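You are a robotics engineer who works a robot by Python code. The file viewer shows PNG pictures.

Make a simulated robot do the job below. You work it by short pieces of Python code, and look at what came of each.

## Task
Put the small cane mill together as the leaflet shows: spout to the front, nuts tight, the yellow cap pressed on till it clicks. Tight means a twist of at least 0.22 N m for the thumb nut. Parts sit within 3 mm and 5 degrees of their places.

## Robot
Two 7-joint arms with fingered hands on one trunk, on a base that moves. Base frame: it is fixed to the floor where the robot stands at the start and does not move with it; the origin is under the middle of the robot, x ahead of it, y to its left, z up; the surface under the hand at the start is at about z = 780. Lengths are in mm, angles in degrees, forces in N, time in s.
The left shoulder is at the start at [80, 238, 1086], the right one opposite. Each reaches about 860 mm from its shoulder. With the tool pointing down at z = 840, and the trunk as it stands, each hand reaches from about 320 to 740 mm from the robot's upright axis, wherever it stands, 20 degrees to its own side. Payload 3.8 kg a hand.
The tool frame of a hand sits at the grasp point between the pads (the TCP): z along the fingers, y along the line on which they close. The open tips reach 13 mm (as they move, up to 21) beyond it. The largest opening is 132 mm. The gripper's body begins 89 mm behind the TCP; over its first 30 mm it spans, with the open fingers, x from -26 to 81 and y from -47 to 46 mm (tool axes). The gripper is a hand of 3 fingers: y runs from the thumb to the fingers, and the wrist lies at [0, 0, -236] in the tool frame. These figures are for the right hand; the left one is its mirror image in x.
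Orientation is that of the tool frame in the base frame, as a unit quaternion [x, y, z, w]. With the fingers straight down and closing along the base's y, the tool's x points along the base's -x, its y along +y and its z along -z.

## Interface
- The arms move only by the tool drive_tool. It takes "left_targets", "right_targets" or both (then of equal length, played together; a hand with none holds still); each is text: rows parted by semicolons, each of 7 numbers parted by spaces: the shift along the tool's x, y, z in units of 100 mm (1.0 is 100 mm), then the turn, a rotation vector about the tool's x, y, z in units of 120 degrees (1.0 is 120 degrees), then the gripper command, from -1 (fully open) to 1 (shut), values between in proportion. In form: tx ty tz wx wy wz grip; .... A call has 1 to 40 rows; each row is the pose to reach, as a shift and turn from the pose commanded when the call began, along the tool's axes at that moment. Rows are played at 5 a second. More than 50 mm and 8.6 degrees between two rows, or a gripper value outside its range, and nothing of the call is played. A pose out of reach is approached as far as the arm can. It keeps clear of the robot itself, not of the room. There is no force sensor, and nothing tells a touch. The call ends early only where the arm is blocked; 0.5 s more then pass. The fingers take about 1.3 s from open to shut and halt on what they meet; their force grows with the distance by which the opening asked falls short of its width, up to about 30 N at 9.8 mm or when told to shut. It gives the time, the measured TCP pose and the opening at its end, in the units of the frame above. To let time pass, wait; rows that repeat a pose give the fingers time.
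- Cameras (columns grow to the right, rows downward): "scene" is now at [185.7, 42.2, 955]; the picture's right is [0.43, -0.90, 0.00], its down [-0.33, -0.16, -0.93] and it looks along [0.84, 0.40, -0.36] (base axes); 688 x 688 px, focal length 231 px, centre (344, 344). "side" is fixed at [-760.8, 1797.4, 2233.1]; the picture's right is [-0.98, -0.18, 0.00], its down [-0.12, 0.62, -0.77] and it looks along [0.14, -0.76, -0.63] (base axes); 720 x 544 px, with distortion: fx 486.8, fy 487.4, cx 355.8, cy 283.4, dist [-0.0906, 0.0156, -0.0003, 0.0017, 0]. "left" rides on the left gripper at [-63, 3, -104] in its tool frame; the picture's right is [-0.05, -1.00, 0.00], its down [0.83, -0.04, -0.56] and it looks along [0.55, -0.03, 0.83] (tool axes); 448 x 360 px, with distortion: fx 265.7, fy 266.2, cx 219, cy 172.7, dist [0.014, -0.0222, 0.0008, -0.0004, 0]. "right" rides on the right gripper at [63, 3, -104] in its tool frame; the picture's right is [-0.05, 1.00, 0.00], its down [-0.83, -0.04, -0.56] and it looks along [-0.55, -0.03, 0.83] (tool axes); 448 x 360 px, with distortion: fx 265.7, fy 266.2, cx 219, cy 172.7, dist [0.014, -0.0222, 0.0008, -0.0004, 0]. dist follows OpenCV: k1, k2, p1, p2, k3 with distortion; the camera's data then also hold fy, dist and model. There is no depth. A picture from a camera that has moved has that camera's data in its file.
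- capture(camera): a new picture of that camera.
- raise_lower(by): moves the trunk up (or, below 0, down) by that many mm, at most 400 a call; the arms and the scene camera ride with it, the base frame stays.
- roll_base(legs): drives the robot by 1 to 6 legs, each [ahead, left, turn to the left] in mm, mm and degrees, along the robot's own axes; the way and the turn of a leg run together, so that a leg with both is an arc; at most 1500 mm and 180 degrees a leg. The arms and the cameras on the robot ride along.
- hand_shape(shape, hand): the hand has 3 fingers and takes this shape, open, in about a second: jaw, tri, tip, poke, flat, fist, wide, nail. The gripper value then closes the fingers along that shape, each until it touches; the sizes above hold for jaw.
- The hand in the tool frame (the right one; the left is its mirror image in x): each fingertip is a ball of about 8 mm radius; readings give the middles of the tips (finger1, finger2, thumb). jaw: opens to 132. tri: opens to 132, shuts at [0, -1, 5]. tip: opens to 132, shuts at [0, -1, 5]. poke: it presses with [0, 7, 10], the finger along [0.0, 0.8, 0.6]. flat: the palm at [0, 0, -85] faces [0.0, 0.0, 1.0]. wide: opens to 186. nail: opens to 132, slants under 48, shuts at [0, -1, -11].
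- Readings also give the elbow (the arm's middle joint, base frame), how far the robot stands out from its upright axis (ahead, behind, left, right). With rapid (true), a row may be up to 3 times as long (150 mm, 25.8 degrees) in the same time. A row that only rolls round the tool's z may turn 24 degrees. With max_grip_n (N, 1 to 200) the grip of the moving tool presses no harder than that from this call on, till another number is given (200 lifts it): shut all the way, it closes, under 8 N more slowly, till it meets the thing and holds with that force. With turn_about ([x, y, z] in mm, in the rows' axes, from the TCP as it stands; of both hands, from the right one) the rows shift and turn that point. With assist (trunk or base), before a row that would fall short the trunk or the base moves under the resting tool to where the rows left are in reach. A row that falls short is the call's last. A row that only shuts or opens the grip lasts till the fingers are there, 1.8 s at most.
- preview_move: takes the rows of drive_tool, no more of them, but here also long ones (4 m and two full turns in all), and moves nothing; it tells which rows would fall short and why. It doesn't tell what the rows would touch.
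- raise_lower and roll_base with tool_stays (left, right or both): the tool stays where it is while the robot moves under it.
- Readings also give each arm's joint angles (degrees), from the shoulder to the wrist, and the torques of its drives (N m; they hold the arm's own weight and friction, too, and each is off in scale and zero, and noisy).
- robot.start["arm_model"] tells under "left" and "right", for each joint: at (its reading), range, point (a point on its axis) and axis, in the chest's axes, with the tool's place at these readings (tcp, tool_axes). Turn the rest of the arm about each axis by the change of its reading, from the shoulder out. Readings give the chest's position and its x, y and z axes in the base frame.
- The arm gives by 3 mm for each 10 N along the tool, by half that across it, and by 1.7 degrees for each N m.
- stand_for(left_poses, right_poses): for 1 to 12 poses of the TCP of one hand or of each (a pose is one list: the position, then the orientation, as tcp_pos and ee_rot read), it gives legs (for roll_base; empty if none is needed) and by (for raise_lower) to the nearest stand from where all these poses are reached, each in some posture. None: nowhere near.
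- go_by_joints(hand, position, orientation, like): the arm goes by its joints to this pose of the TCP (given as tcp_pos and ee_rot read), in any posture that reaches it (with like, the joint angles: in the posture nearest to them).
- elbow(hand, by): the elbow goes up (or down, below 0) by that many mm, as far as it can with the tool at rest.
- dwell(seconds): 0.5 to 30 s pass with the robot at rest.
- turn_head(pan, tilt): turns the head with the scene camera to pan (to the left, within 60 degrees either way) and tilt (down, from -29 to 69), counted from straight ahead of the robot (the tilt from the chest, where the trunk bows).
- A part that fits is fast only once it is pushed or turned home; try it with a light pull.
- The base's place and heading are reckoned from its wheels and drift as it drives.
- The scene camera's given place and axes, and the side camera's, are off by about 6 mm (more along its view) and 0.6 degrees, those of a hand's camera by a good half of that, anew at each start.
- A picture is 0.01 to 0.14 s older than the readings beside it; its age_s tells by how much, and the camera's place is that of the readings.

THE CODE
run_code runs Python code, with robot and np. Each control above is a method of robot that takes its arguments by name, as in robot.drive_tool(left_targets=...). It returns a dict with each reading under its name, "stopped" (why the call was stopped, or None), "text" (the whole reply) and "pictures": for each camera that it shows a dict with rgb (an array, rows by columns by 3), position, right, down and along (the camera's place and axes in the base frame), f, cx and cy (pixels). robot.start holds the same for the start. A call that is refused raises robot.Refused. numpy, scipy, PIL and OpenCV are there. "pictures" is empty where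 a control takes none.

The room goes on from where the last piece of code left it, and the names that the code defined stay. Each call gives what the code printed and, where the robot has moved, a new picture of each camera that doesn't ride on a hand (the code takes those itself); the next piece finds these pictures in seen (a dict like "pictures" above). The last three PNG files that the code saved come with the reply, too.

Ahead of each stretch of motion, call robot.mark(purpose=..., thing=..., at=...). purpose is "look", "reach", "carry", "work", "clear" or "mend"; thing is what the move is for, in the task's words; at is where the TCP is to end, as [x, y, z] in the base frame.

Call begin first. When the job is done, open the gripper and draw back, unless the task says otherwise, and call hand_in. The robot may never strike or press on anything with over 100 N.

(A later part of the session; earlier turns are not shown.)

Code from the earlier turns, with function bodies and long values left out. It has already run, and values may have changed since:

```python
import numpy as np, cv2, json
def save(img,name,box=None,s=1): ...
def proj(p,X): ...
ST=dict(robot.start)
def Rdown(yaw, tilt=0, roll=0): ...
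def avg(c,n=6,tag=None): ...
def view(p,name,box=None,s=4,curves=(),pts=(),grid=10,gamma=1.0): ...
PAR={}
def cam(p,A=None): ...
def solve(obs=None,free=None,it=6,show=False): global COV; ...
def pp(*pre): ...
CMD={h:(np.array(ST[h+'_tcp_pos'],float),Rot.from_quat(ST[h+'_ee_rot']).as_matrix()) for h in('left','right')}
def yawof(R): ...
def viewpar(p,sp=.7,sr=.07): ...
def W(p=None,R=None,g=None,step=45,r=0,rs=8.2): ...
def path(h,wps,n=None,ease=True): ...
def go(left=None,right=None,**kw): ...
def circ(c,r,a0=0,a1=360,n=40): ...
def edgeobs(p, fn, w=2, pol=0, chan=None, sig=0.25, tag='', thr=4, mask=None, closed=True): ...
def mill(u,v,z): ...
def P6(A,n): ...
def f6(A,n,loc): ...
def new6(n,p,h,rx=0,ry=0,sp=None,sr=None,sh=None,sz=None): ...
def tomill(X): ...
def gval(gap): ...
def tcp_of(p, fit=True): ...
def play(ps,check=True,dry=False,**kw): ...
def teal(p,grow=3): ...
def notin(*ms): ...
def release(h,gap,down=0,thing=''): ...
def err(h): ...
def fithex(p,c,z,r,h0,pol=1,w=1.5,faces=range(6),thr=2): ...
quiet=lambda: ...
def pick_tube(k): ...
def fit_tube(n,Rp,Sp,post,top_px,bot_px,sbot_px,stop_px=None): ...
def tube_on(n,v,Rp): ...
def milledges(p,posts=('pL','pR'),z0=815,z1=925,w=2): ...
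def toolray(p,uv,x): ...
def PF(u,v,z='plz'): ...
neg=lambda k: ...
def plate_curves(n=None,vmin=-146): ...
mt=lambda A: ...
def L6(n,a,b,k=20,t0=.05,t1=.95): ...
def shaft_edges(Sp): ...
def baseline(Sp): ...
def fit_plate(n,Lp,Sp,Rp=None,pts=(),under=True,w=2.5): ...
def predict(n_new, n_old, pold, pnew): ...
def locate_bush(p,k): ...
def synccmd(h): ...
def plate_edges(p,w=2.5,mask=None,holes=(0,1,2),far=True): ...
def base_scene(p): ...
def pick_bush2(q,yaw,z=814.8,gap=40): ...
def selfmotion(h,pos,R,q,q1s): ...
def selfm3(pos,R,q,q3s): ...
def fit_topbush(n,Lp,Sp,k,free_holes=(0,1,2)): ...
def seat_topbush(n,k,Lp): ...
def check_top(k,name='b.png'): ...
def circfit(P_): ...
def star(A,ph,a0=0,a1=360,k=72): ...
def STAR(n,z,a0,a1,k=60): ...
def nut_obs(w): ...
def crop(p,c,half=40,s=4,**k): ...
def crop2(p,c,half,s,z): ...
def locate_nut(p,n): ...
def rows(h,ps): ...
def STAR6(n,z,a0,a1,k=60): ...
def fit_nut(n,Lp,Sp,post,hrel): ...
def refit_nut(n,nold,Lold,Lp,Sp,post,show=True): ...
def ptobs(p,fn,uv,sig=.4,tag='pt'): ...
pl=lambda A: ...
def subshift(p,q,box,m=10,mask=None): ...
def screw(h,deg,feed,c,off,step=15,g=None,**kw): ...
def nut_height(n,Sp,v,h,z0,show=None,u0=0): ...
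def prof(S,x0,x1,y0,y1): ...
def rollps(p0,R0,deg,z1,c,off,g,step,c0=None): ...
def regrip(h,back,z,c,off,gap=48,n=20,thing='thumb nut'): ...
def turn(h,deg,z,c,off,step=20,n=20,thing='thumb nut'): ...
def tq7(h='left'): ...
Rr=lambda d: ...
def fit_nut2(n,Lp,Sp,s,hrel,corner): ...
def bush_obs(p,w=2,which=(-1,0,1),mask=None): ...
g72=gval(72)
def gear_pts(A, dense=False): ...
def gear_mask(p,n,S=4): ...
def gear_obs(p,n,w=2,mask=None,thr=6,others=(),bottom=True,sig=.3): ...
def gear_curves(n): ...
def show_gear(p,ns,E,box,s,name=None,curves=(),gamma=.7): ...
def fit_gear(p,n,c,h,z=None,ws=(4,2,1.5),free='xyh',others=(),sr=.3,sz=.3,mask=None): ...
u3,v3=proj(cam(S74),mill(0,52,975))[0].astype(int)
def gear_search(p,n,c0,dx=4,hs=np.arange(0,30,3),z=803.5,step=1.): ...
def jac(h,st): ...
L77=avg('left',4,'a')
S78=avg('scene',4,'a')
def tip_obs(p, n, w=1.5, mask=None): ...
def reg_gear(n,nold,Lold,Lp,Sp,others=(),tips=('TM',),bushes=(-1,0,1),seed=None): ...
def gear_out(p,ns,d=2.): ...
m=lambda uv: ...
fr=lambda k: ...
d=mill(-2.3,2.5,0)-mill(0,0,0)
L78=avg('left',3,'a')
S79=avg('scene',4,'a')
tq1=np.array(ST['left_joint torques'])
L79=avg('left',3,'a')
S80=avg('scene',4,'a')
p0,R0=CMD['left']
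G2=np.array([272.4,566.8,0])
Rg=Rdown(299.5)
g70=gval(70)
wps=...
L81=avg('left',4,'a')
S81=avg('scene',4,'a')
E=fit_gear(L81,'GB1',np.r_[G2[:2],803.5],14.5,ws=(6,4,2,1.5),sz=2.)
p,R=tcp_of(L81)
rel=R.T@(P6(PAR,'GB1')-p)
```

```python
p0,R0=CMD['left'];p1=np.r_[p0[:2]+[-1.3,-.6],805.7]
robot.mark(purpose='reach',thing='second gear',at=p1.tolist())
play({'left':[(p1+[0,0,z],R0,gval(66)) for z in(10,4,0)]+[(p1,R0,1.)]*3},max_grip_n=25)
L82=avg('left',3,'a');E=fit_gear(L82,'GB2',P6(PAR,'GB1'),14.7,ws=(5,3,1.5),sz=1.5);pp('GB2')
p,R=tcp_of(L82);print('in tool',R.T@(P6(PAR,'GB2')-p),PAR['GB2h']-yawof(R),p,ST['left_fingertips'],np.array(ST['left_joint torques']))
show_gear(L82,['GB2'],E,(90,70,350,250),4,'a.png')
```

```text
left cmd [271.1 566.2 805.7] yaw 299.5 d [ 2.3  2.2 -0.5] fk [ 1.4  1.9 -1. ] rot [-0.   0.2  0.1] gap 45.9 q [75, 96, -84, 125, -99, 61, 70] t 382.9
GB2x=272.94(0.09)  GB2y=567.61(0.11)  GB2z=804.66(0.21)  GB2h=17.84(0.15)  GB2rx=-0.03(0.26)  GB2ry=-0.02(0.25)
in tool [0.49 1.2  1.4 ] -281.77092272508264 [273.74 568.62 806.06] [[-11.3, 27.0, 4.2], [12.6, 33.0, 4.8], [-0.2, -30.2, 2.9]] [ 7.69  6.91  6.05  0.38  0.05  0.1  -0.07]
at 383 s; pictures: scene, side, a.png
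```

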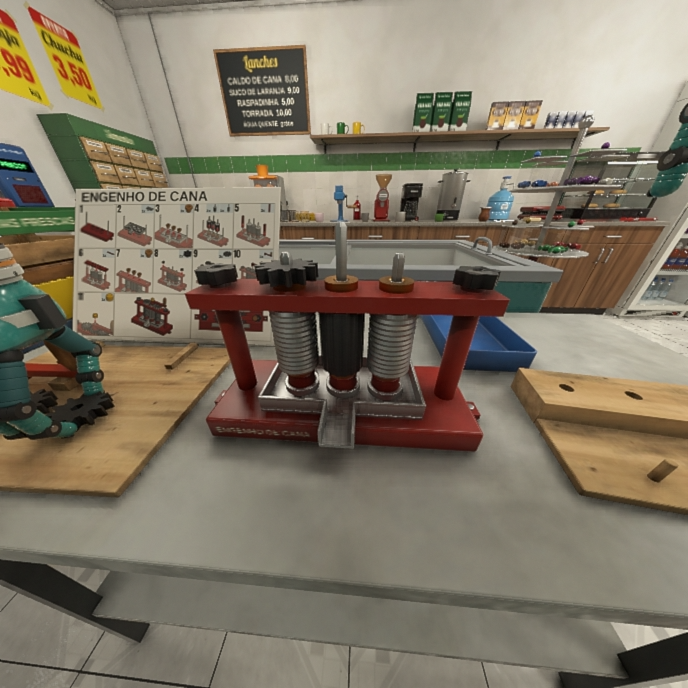

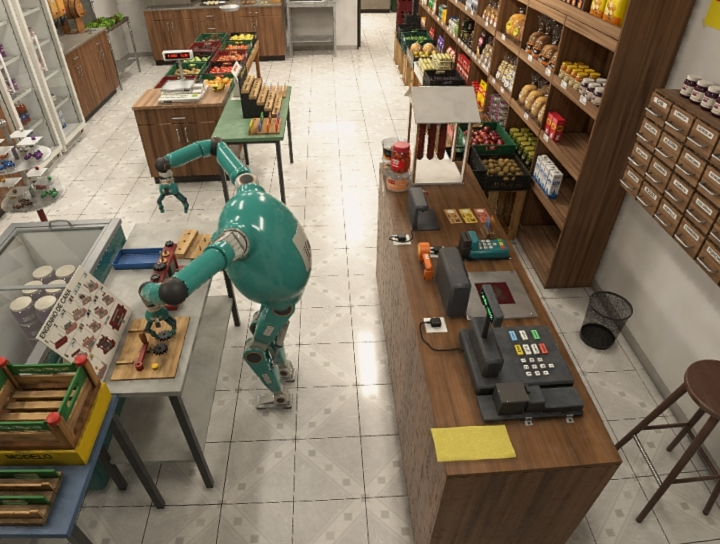

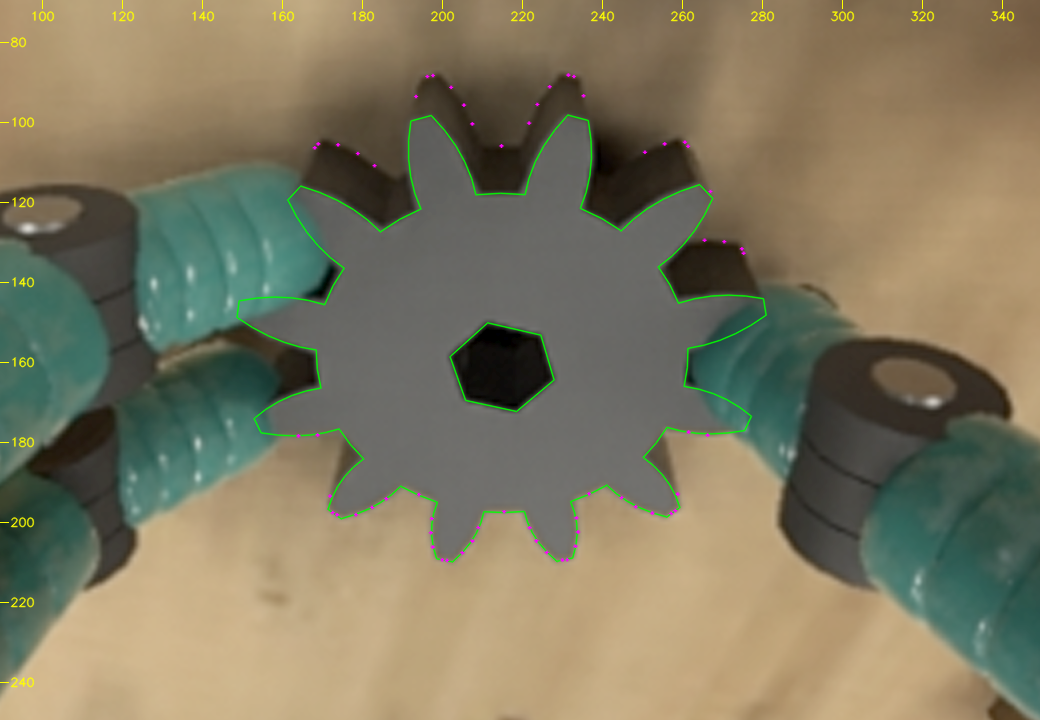

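```python
p0,R0=CMD['left'];Rp=Rdown(296.8);pM=P6(PAR,'TM').copy();pM[2]=0;pt=pM-Rp@[.5,1.2,0]+mill(-1.2,1.5,0)-mill(0,0,0)
robot.mark(purpose='carry',thing='second gear',at=(pt+[0,0,965]).tolist())
play({'left':[(p0+[0,0,z],R0,1.) for z in(2,6,12)]},max_grip_n=25)
L83=avg('left',2,'a');sl=subshift(L82,L83,(195,140,240,182));print('in hand',sl)
assert abs(sl[1])<1.2 and ST['left_finger_gap']>43
p0,R0=CMD['left']
wps=[W(p0+[0,-3,45],R0,step=25,r=20),W(mill(-35,235,975),Rdown(298),r=60,step=40),W(mill(-10,110,1036),Rp,r=40,step=40),W(pt+[0,0,1036],Rp,r=12,step=35),W(pt+[0,0,1019.5],Rp,step=10)]
go(wps,max_grip_n=25)
L84=avg('left',4,'a');S82=avg('scene',4,'a')
u3,v3=proj(cam(S82),mill(0,0,985))[0].astype(int)
save(np.hstack([view(cam(L84),None,(100,0,350,300),2.4,gamma=.7),view(cam(S82),None,(u3-55,v3-60,u3+55,v3+60),6,gamma=.7)[:720]]),'a.png');print(ST['left_fingertips'])
```

```text
left cmd [271.1 566.2 817.7] yaw 299.5 d [-0.8  1.  -0.5] fk [-0.2  0.7 -0.7] rot [0.1 0.2 0.1] gap 45.7 q [76, 97, -83, 127, -97, 62, 69] t 383.9
in hand [ 0.16 -0.09  0.98]
left cmd [ 394.   269.1 1019.5] yaw 296.8 d [ 0.3 -1.1 -1.6] fk [ 0.  -1.5 -0.6] rot [-0.2  0.3  0.3] gap 45.3 q [110, 48, -71, 106, -77, 93, 100] t 387.3
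[[-11.3, 26.0, 5.0], [12.6, 33.0, 4.8], [-0.2, -30.2, 2.9]]
at 387 s; pictures: scene, side, a.png
```

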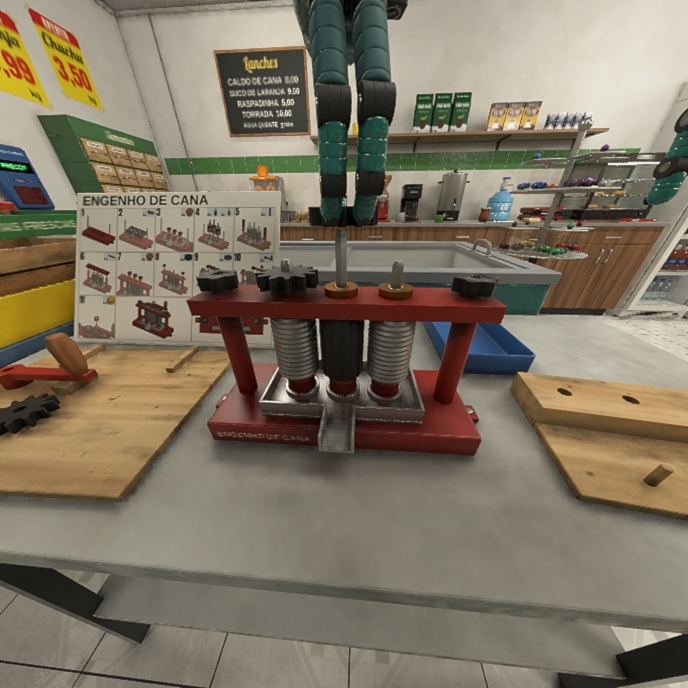

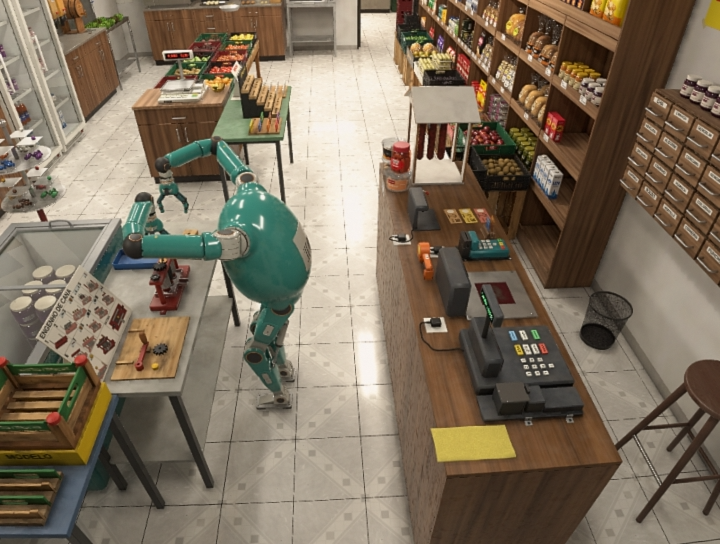

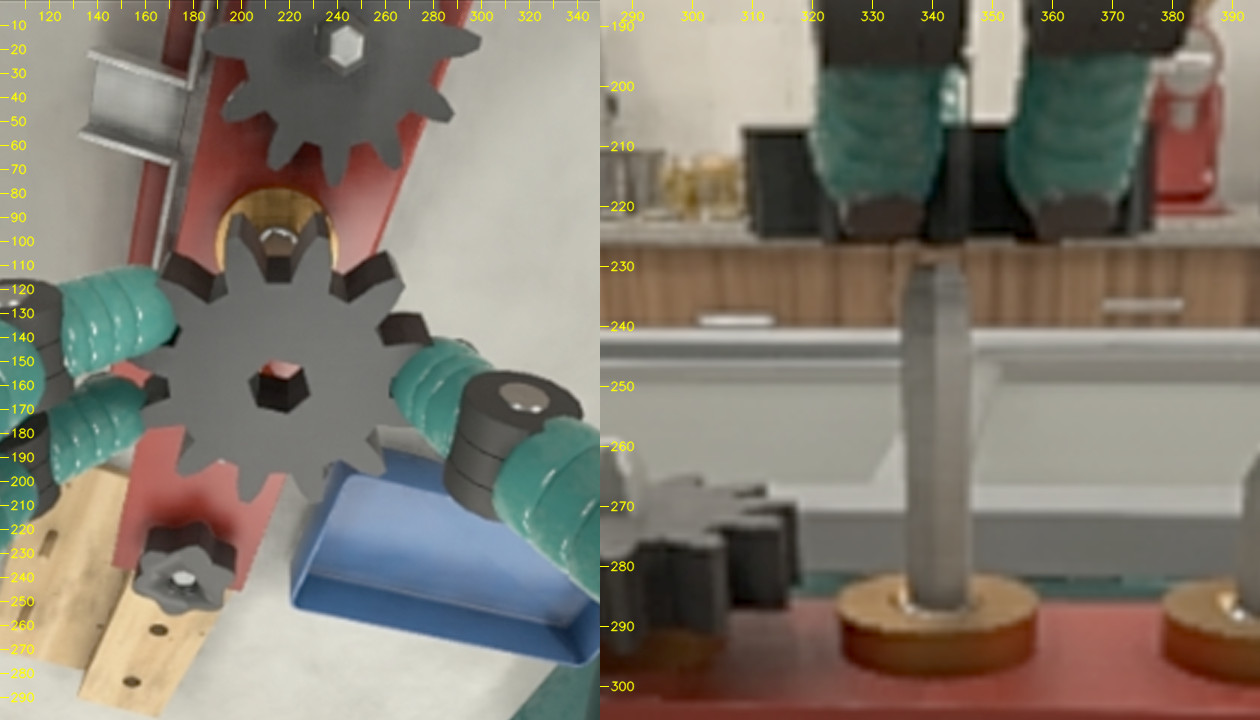

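```python
def reg_gear(n,nold,Lold,Lp,Sp,others=(),tips=(),bushes=(),seed=None,freeo=True):
    viewpar(Lp,2.5);viewpar(Sp,2,.2);vl='v%d_'%Lp['id'];vs='v%d_'%Sp['id']
    if seed is not None:
        with quiet(): solve(ptobs(Lp,lambda A,o=None:P6(A,seed[0])[None],seed[1]),lambda k:k in(vl+'0',vl+'1'))
    predict(n,nold,Lold,Lp);tl=teal(Lp,4);ts=teal(Sp,2)
    for w in(3,1.5):
        Es=plate_edges(Sp,w,notin(ts),holes=(),far=False)+base_scene(Sp)
        with quiet(): solve(Es,lambda k:k.startswith(vs))
    for w in(3,1.5):
        Eg=gear_obs(Lp,n,w,notin(teal(Lp,3)),others=others)
        with quiet(): solve(Eg,lambda k:k.startswith(n))
    for w in(2.5,2,1.5):
        g=gear_out(Lp,(n,)+tuple(others));m=lambda uv:g(uv)&notin(tl)(uv)
        Em=bush_obs(Lp,w,bushes,mask=m)+sum([tip_obs(Lp,t,w) for t in tips],[])
        for sd in(neg('Pw'),'Pw'): Em+=edgeobs(Lp,L6('PL',(sd,neg('Pl'),0),(sd,'Pl',0),80,.01,.99),w,closed=False,tag='side',chan=[1,-1,0],mask=m,thr=8,sig=.6)
        Em+=edgeobs(Lp,L6('PL',(neg('Pw'),neg('Pl'),0),('Pw',neg('Pl'),0),20),w,closed=False,tag='end',chan=[1,-1,0],mask=m,thr=8,sig=.6)
        for o in others: Em+=gear_obs(Lp,o,w,notin(tl),others=(n,)+tuple(x for x in others if x!=o),thr=8,sig=.4)
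        Eg2=gear_obs(Sp,n,w,notin(teal(Sp,4)),thr=25,sig=.4,others=others) if w<2.5 else []
        E=Eg+Em+Es+Eg2
        with quiet(): solve(E,lambda k:k.startswith((n,vl,vs)) or k in[o+'h' for o in others])
    pp(n,vl,*[o+'h' for o in others]);print(tomill(f6(PAR,n,[[0,0,0],[0,0,-14]])))
    uu,vv=proj(cam(Sp),P6(PAR,n))[0].astype(int)
    save(np.hstack([show_gear(Lp,(n,)+tuple(others),E,(130,0,320,260),3,curves=[o['fn'](PAR) for o in E if o['p'] is Lp and o['tag'] in('side','end','tip')]+[circ(f6(PAR,'PL',[0,s*PAR['md'],8])[0],16.4) for s in bushes]),show_gear(Sp,[n],E,(uu-45,vv-15,uu+45,vv+96),7.03,curves=[circ(P6(PAR,t),3.8) for t in('TL','TM','TR')])[:780]]),'a.png')
    return E
new6('GL',np.r_[P6(PAR,'TL')[:2],964.2],58.6,sr=.1,sz=.3,sp=.3,sh=3)
E=reg_gear('GB3','GB2',L82,L84,S82,others=('GL',),tips=('TL',),bushes=(0,),seed=('TL',[244,18.5]));print(tomill(P6(PAR,'TM')))
```

```text
GLh=59.61(0.16)  v215_0=1.24(0.19)  v215_1=4.55(0.21)  v215_2=0.72(0.17)  v215_3=0.03(0.06)  v215_4=-0.13(0.06)  v215_5=0.16(0.06)  GB3x=396.65(0.11)  GB3y=265.63(0.12)  GB3z=1018.03(0.13)  GB3h=15.17(0.11)  GB3rx=-0.60(0.21)  GB3ry=-0.04(0.28)
[[   1.59   -1.88 1018.03]
 [   1.61   -2.03 1004.03]]
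[[ -0.01  -0.11 999.16]]
at 387 s; pictures: a.png
```

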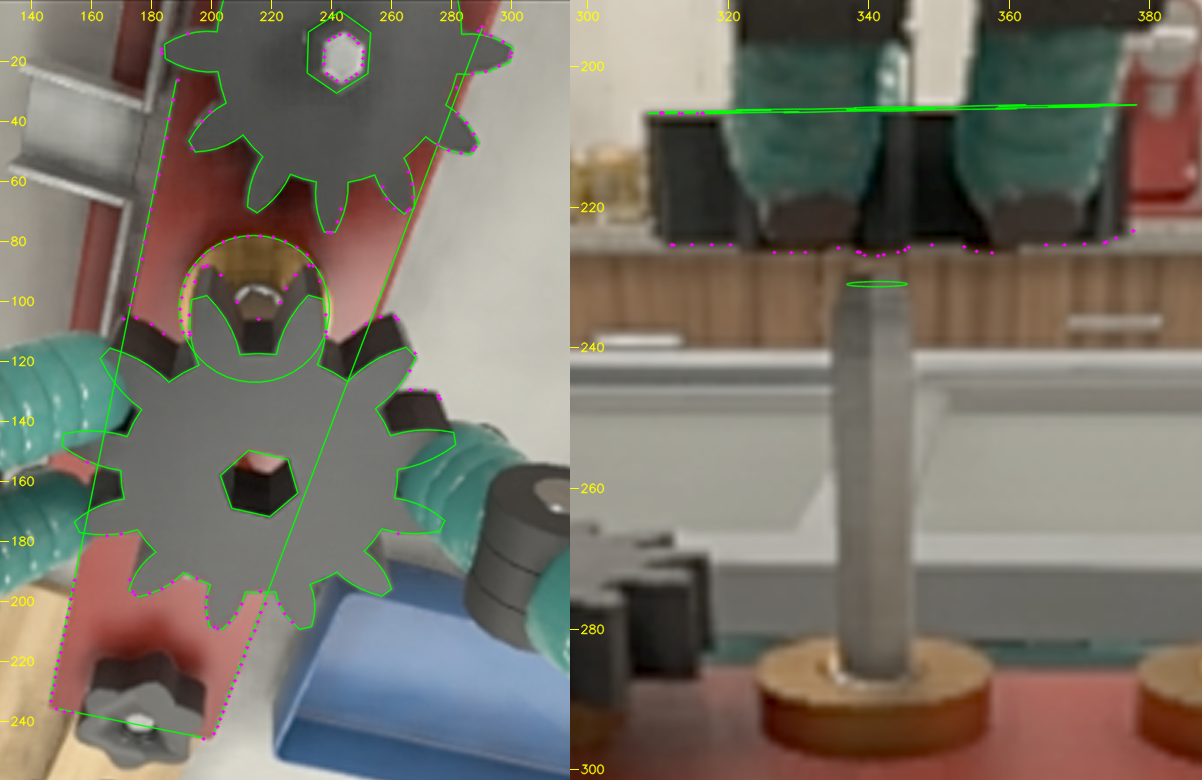

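```python
p0,R0=CMD['left'];d=mill(-1.6,1.5,0)-mill(0,0,0);pg0=p0+d
robot.mark(purpose='carry',thing='second gear',at=(pg0-[0,0,54]).tolist())
play({'left':[(pg0-[0,0,z],R0,1.) for z in(1,3,6,9,12.5)]},max_grip_n=25);tq1=np.array(ST['left_joint torques']);print(tq1)
L85=avg('left',3,'a');S83=avg('scene',3,'a')
sl=subshift(L84,L85,(235,100,270,135));sg=subshift(S82,S83,(304,203,322,228),20);print('gear in hand',sl,'scene gear',sg,'bush',subshift(S82,S83,(375,280,418,300)))
ok=abs(sl[1])<1 and np.abs(err('left')).max()<2.5
print(err('left'))
if ok:
    R1=Rdown(296.8-1.7)
    play({'left':[(pg0-[0,0,z],Rdown(296.8-a),1.) for z,a in((20,.6),(29,1.2),(36,1.7),(40,1.7),(43.5,1.7))]},max_grip_n=25);print(np.array(ST['left_joint torques'])-tq1)
    L86=avg('left',3,'a');S84=avg('scene',3,'a');print('gear in hand',subshift(L85,L86,(235,100,270,135)))
else: L86,S84=L85,S83
save(np.hstack([view(cam(L86),None,(100,0,350,300),2.4,gamma=.7),view(cam(S84),None,(u3-55,v3-60,u3+55,v3+60),6,gamma=.7)[:720]]),'a.png')
```

```text
left cmd [ 392.1  270.2 1007. ] yaw 296.8 d [0.  1.2 0.1] fk [-0.4 -0.8 -0.4] rot [-0.2  0.3  0.3] gap 45.3 q [109, 49, -71, 108, -78, 92, 100] t 388.7
[14.6   3.32  7.6  -0.84 -0.06  0.06  0.02]
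gear in hand [1.03 0.01 0.95] scene gear [-2.42 16.97  0.78] bush [0.01 0.   1.  ]
[-0.22  0.18 -0.13]
left cmd [392.1 270.2 976. ] yaw 295.1 d [-0.5  0.7  0. ] fk [ 0.8 -0.3  0.5] rot [-0.1 -0.2  0.1] gap 45.3 q [108, 49, -74, 109, -81, 89, 99] t 390.0
[-0.29  0.22 -0.08  0.05  0.01  0.03 -0.02]
gear in hand [ 0.09 -0.36  0.53]
at 390 s; pictures: scene, side, a.png
```

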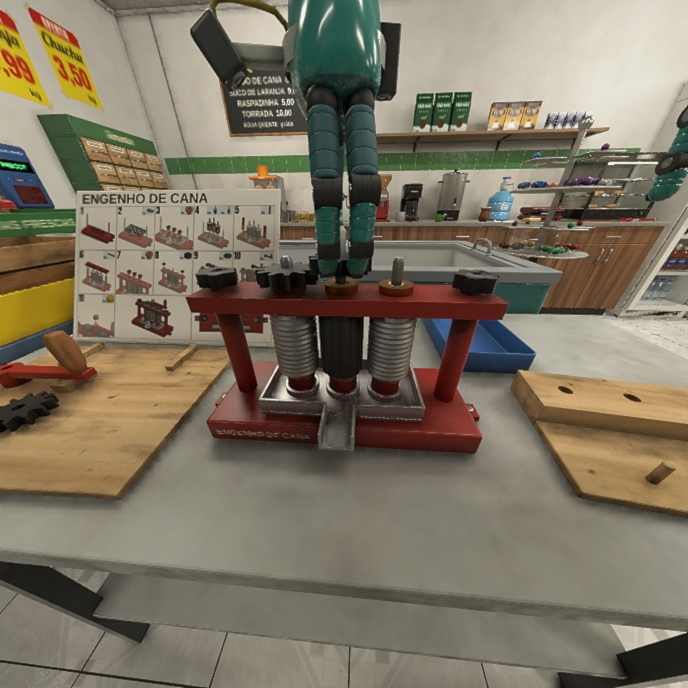

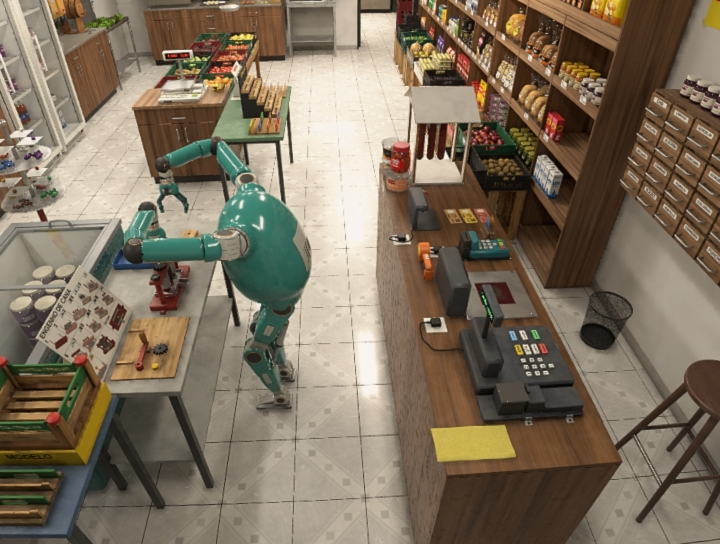

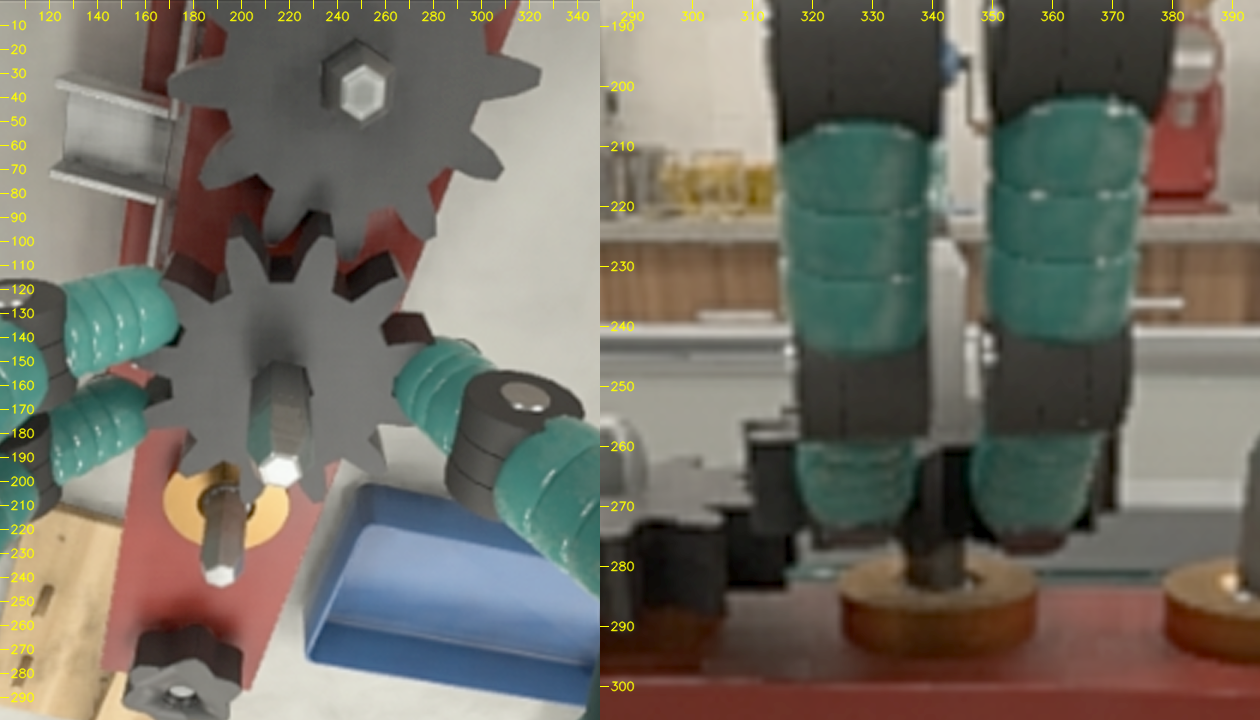

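```python
p0,R0=CMD['left'];tq1=np.array(ST['left_joint torques'])
robot.mark(purpose='carry',thing='second gear',at=(p0-[0,0,11]).tolist())
play({'left':[(p0-[0,0,z],R0,1.) for z in(5,9,11)]},max_grip_n=25);print(np.array(ST['left_joint torques'])-tq1)
S85=avg('scene',3,'a');sg=subshift(S84,S85,(350,240,376,277),16);print('scene hand',sg)
assert sg[1]>11
release('left',66,thing='second gear')
L87=avg('left',3,'a')
p0,R0=CMD['left'];G3=np.array([252.2,643.0,0]);Rg=Rdown(364.5)
wps=[W(p0+[0,0,55],R0,g70,step=28,r=15),W(mill(-25,170,1020),Rdown(320),r=60),W(G3+[3,-15,935],Rdown(358),r=40),W(G3+[0,0,850],Rg,step=35),W(G3+[0,0,822],Rg,step=14)]
ps=path('left',wps)
back=[(G3+[0,0,805],Rg,g72),(G3+[0,0,900],Rg,g72),(mill(-30,200,1020),Rdown(320),g72),(mill(0,-52,1030),Rdown(281.5),g72),(mill(0,-52,965),Rdown(281.5),g72)]
r=robot.preview_move(left_targets=rows('left',ps+back));print(len(ps),r['text'][:200])
assert 'every row is in reach' in r['text']
robot.mark(purpose='reach',thing='third gear',at=(G3+[0,0,805]).tolist())
play({'left':ps})
L88=avg('left',4,'a');S86=avg('scene',4,'a');E=fit_gear(L88,'GC1',np.r_[G3[:2],803.5],19.5,ws=(6,4,2,1.5),sz=2.);pp('GC1')
p,R=tcp_of(L88);rel=R.T@(P6(PAR,'GC1')-p);print('in tool',rel,PAR['GC1h']-yawof(R),p)
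show_gear(L88,['GC1'],E,(0,0,448,360),2.3,'a.png')
view(cam(S86),'b.png',(240,215,420,320),6,gamma=.7)
```

```text
left cmd [392.1 270.2 965. ] yaw 295.1 d [ 0.1 -1.4  1.5] fk [ 0.1 -1.6  0.6] rot [-0.1 -0.2  0.1] gap 44.8 q [107, 48, -75, 110, -82, 88, 100] t 391.0
[-0.52 -0.35 -0.3   0.27 -0.04 -0.13  0.02]
scene hand [ 0.   16.    0.77]
left cmd [392.1 270.2 965. ] yaw 295.1 d [-1.   0.2  0.1] fk [-0.2 -1.3 -0.1] rot [-0.1 -0.2  0.1] gap 67.7 q [107, 48, -75, 110, -82, 88, 100] t 392.2
16 every row is in reach
left fingertips at the last pose, as now bent (base frame): [[364.0, 220.0, 960.0], [368.0, 197.0, 960.0], [449.0, 225.0, 961.0]]
left cmd [252.2 643.  822. ] yaw 4.5 d [ 0.6 -3.2  0.6] fk [ 1.1 -0.9 -0.6] rot [-0.1  0.1 -0.3] gap 68.1 q [73, 105, -84, 120, -90, 57, 116] t 395.8
GC1x=251.03(0.11)  GC1y=641.30(0.06)  GC1z=803.82(0.20)  GC1h=18.74(0.15)  GC1rx=-0.09(0.25)  GC1ry=-0.09(0.26)
in tool [-0.83  0.61 18.2 ] 14.402142862570285 [251.8  642.06 822.01]
at 396 s; pictures: scene, side, a.png, b.png
```

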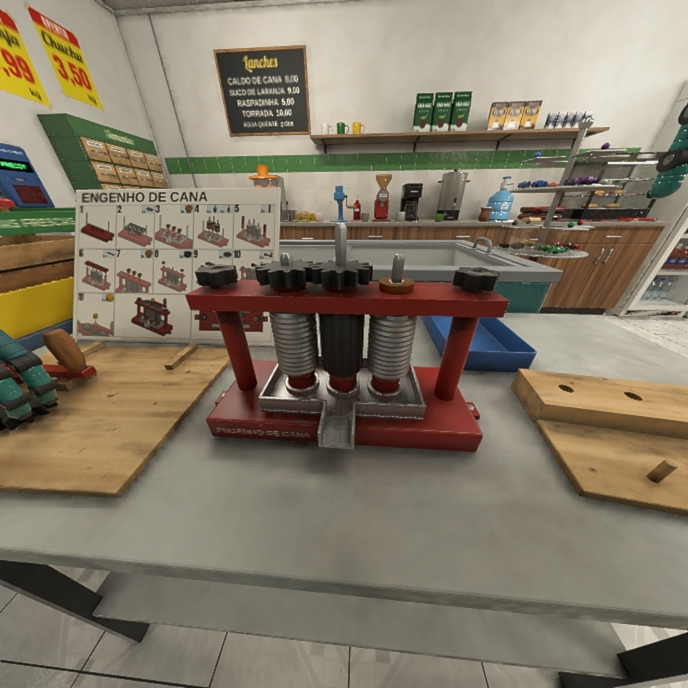

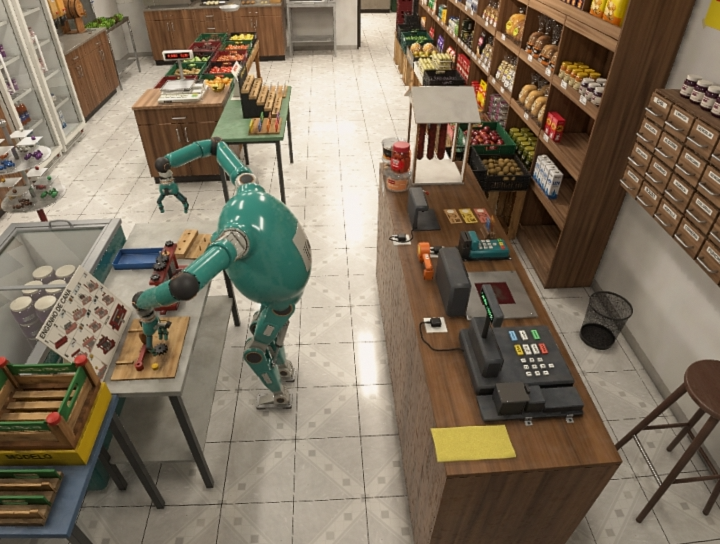

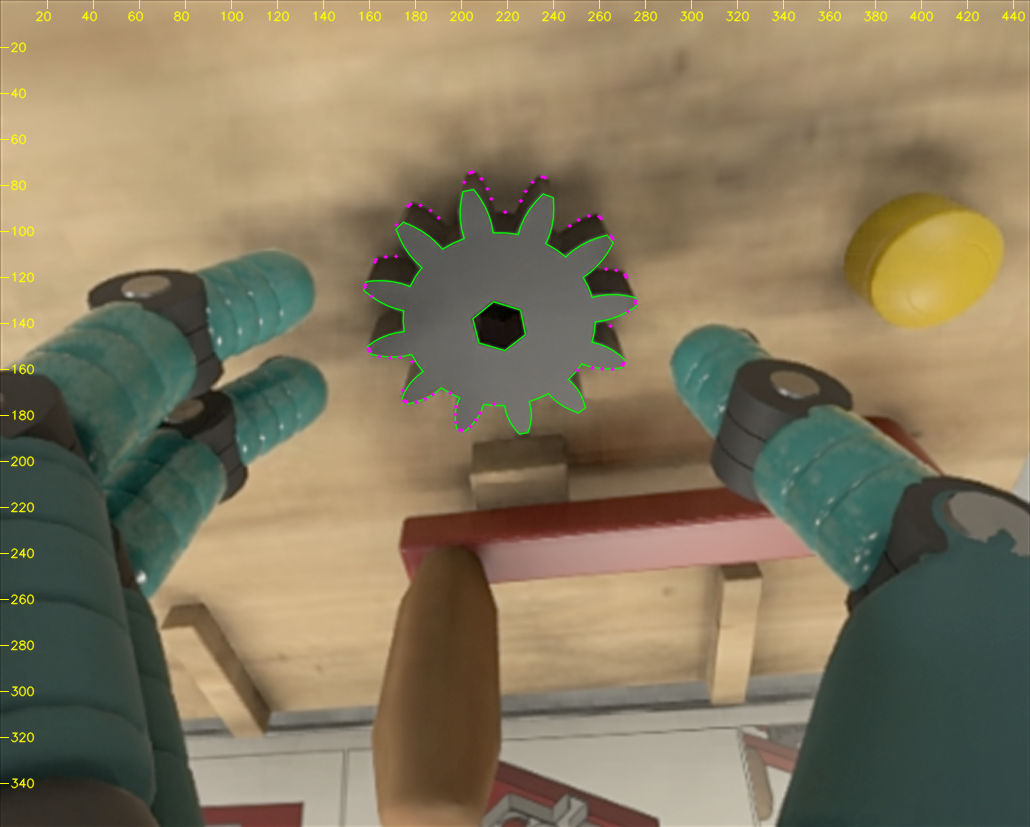

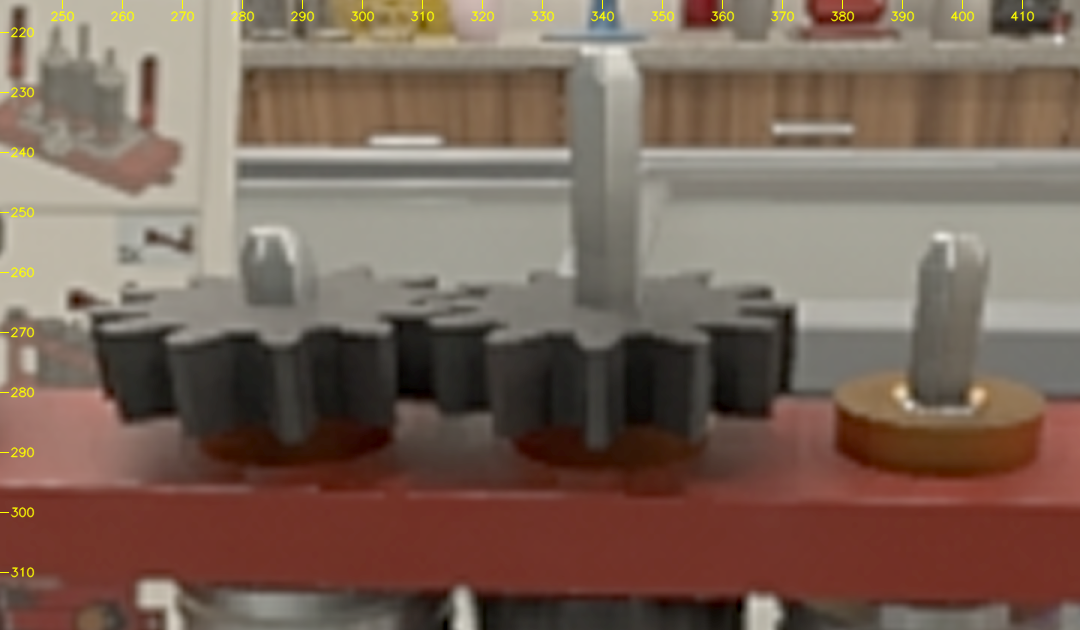

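```python
p0,R0=CMD['left'];p1=np.r_[p0[:2]+[-.7,-1.0],805.3];R1=Rdown(3.9)
robot.mark(purpose='reach',thing='third gear',at=p1.tolist())
play({'left':[(p1+[0,0,z],R1,gval(66)) for z in(10,4,0)]+[(p1,R1,1.)]*3},max_grip_n=25)
L89=avg('left',3,'a');E=fit_gear(L89,'GC2',P6(PAR,'GC1'),20,ws=(5,3,1.5),sz=1.5);pp('GC2')
p,R=tcp_of(L89);rel=R.T@(P6(PAR,'GC2')-p);print('in tool',rel,PAR['GC2h']-yawof(R),p,ST['left_fingertips'],np.array(ST['left_joint torques']))
show_gear(L89,['GC2'],E,(90,70,350,250),4,'a.png')
```

```text
left cmd [251.5 642.  805.3] yaw 3.9 d [ 0.1 -0.3 -0.1] fk [ 0.9  0.5 -0.6] rot [-0.2 -0.  -0.1] gap 46.1 q [77, 104, -92, 118, -92, 54, 117] t 398.1
GC2x=251.30(0.14)  GC2y=641.36(0.07)  GC2z=804.63(0.22)  GC2h=21.74(0.16)  GC2rx=0.09(0.25)  GC2ry=0.05(0.26)
in tool [0.36 1.19 1.7 ] 17.95706852537015 [250.85 642.54 806.32] [[-12.1, 27.0, 3.1], [11.5, 32.3, 4.0], [0.3, -29.9, 3.1]] [ 6.04  7.15  5.67 -0.18  0.16 -0.16 -0.07]
at 398 s; pictures: scene, side, a.png
```

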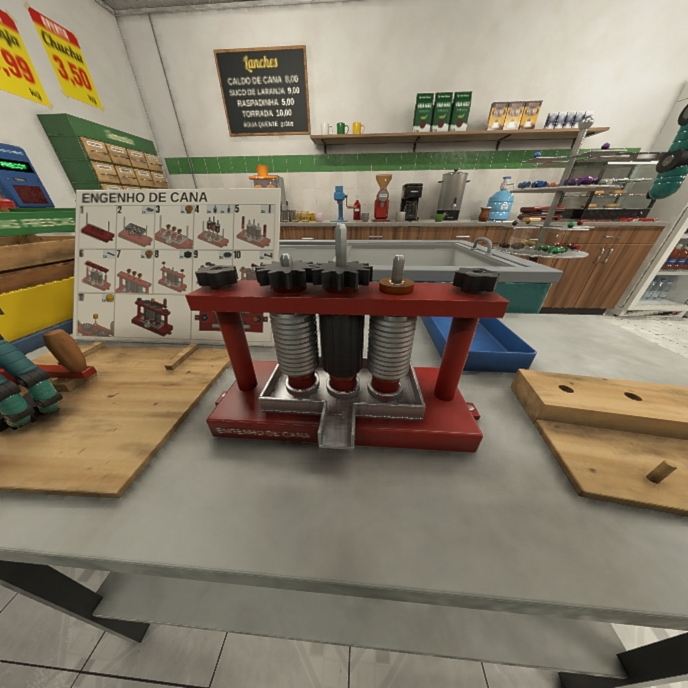

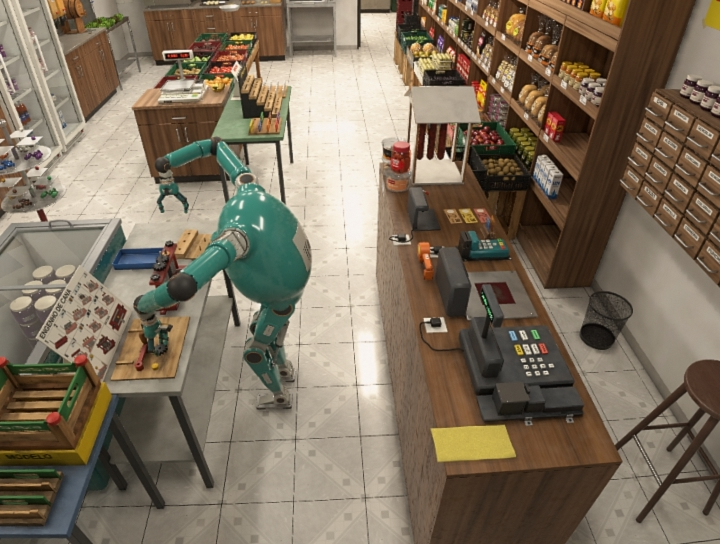

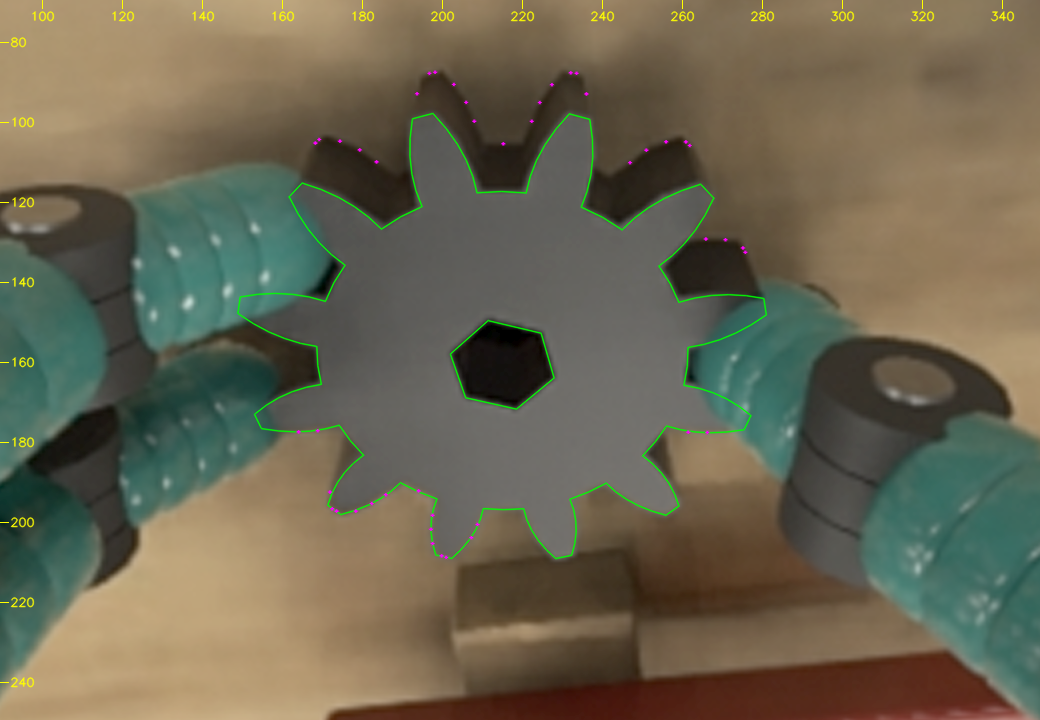

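```python
p0,R0=CMD['left'];Rp=Rdown(281.7);pRt=P6(PAR,'TR').copy();pRt[2]=0;pt=pRt-Rp@[.4,1.2,0]+mill(-2.2,2.6,0)-mill(0,0,0)
robot.mark(purpose='carry',thing='third gear',at=(pt+[0,0,965]).tolist())
play({'left':[(p0+[0,0,z],R0,1.) for z in(2,6,12)]},max_grip_n=25)
L90=avg('left',2,'a');sl=subshift(L89,L90,(195,140,240,182));print('in hand',sl)
assert abs(sl[1])<1.2 and ST['left_finger_gap']>43
p0,R0=CMD['left']
wps=[W(p0+[0,-8,80],R0,step=25,r=30),W(mill(-40,240,1000),Rdown(330),r=60,step=40),W(mill(-10,70,1036),Rdown(295),r=40,step=40),W(pt+[0,0,1034],Rp,r=12,step=35),W(pt+[0,0,1005],Rp,step=20),W(pt+[0,0,994],Rp,step=10)]
go(wps,max_grip_n=25)
L91=avg('left',4,'a');S87=avg('scene',4,'a')
u3,v3=proj(cam(S87),mill(0,-52,975))[0].astype(int)
save(np.hstack([view(cam(L91),None,(100,0,350,300),2.4,gamma=.7),view(cam(S87),None,(u3-55,v3-60,u3+55,v3+60),6,gamma=.7)[:720]]),'a.png');print(ST['left_fingertips'])
```

```text
left cmd [251.5 642.  817.3] yaw 3.9 d [1.4 0.  0.8] fk [ 1.3  0.8 -0.7] rot [-0.2 -0.  -0.1] gap 45.0 q [78, 105, -91, 119, -90, 56, 116] t 399.3
in hand [-0.87 -0.17  0.97]
left cmd [405.  218.6 994. ] yaw 281.7 d [-1.2  1.1 -0.5] fk [-0.9  1.3  0.1] rot [0.1 0.3 0.3] gap 44.9 q [111, 40, -73, 101, -80, 91, 88] t 403.5
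[[-12.1, 27.0, 3.1], [12.0, 34.4, 5.1], [-1.0, -28.8, 3.2]]
at 404 s; pictures: scene, side, a.png
```

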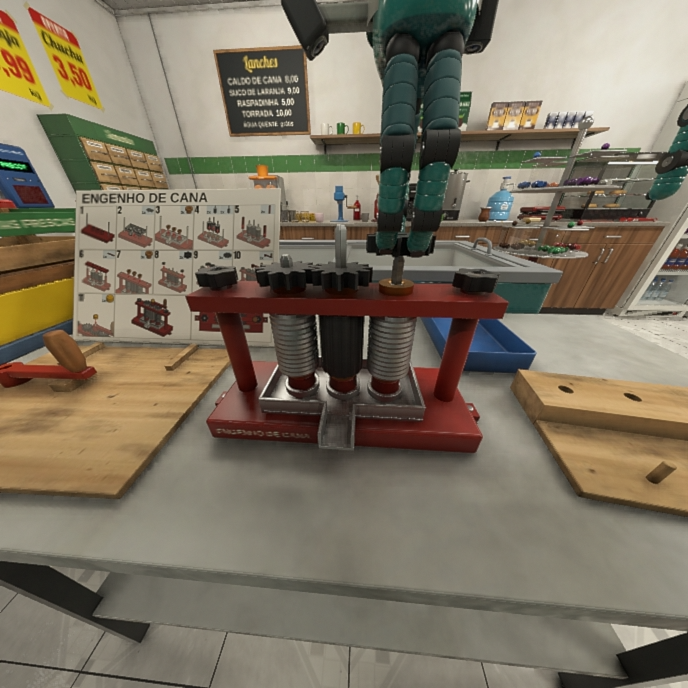

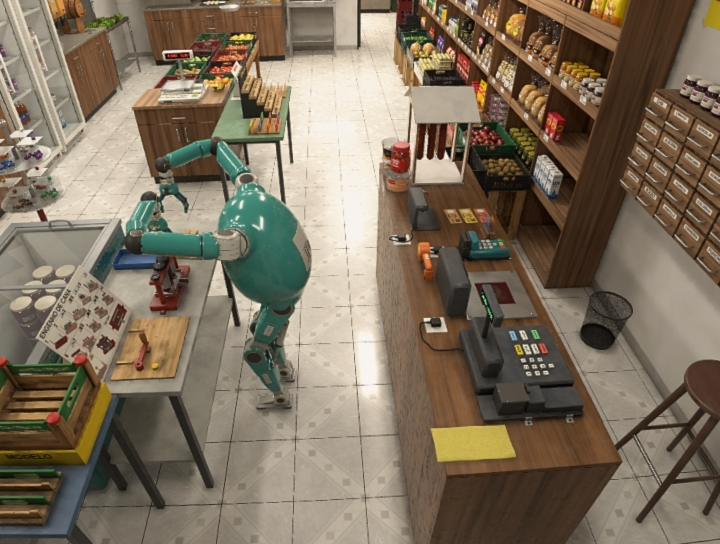

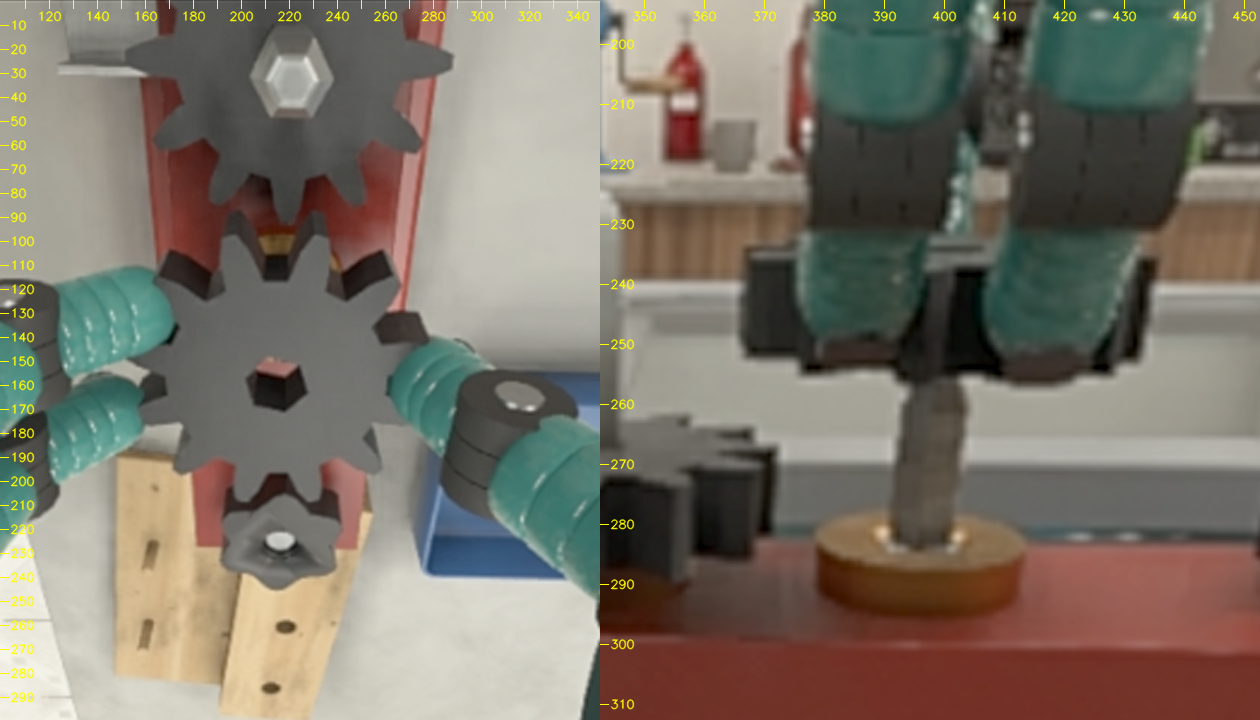

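```python
new6('GM',np.r_[P6(PAR,'TM')[:2]+[0.05,.05],964.2],13.5,sr=.1,sz=.3,sp=.3,sh=3);PAR['TMh']=13.5
E=reg_gear('GC3','GC2',L89,L91,S87,others=('GM',),tips=('TM',),bushes=(-1,),seed=('TM',[221.3,32.5]));print(tomill(P6(PAR,'TR')))
f=fithex(L91,P6(PAR,'TM'),994.2,5.8,13.5,pol=-1,w=2.5);print('mid shaft shoulder',f)
```

```text
GMh=13.68(0.13)  v227_0=1.57(0.12)  v227_1=3.45(0.15)  v227_2=0.82(0.15)  v227_3=0.14(0.05)  v227_4=-0.10(0.05)  v227_5=0.12(0.06)  GC3x=405.52(0.08)  GC3y=216.65(0.10)  GC3z=992.51(0.13)  GC3h=-60.30(0.15)  GC3rx=-0.10(0.26)  GC3ry=0.04(0.23)
[[ -1.33 -51.57 992.51]
 [ -1.36 -51.57 978.51]]
[[ -0.36 -52.48 973.02]]
mid shaft shoulder [394.69 267.23  13.77   6.06]
at 404 s; pictures: a.png
```

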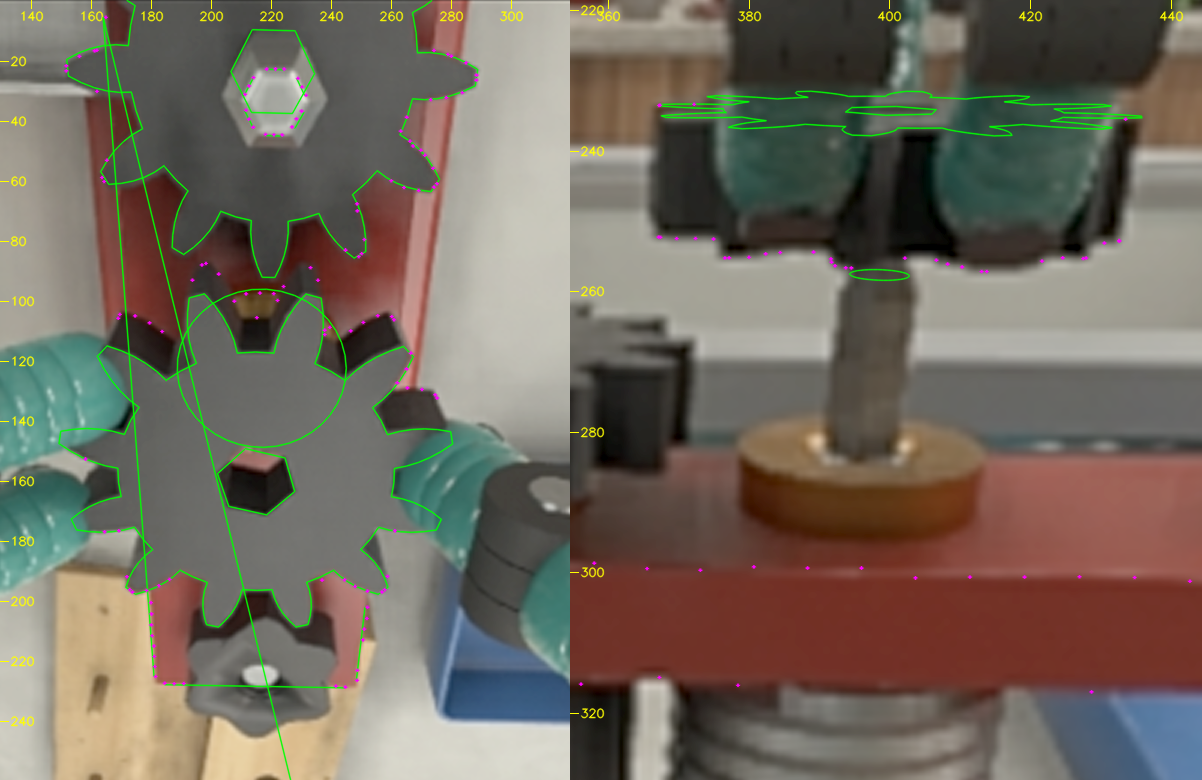

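```python
p0,R0=CMD['left'];d=mill(.7,-.3,0)-mill(0,0,0);pg0=p0+d;R1=Rdown(281.2)
robot.mark(purpose='carry',thing='third gear',at=(pg0-[0,0,29]).tolist())
play({'left':[(pg0-[0,0,z],R0 if z<10 else R1,1.) for z in(2,5,8,11,14,17)]},max_grip_n=25);tq1=np.array(ST['left_joint torques']);print(tq1)
L92=avg('left',3,'a');S88=avg('scene',3,'a')
sl=subshift(L91,L92,(160,100,200,130));sg=subshift(S87,S88,(378,215,430,258),26);print('gear in hand',sl,'scene hand',sg,err('left'))
ok=abs(sl[1])<1 and np.abs(err('left')).max()<2.2
if ok:
    play({'left':[(pg0-[0,0,z],R1,1.) for z in(22,26.5,29)]},max_grip_n=25);print(np.array(ST['left_joint torques'])-tq1)
    L93=avg('left',3,'a');S89=avg('scene',3,'a');print('gear in hand',subshift(L92,L93,(160,100,200,130)))
else: L93,S89=L92,S88
save(np.hstack([view(cam(L93),None,(100,0,350,300),2.4,gamma=.7),view(cam(S89),None,(u3-55,v3-60,u3+55,v3+60),6,gamma=.7)[:720]]),'a.png')
```

```text
left cmd [405.8 218.5 977. ] yaw 281.2 d [-0.7  0.4 -1.3] fk [-1.1  0.6 -0.7] rot [0.1 0.2 0.2] gap 44.8 q [110, 39, -74, 101, -81, 90, 88] t 405.2
[14.72  3.56  7.57 -1.01  0.03  0.03 -0.06]
gear in hand [ 0.1  -0.25  0.93] scene hand [-1.9  22.84  0.62] [-0.9   0.52 -1.01]
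left cmd [405.8 218.5 965. ] yaw 281.2 d [0.5 0.1 0.8] fk [-0.4  0.9  0.8] rot [0.1 0.2 0.2] gap 44.9 q [109, 39, -75, 102, -82, 89, 88] t 406.1
[-0.44  0.2  -0.38  0.11  0.06  0.    0.  ]
gear in hand [-0.26  0.65  0.88]
at 406 s; pictures: scene, side, a.png
```

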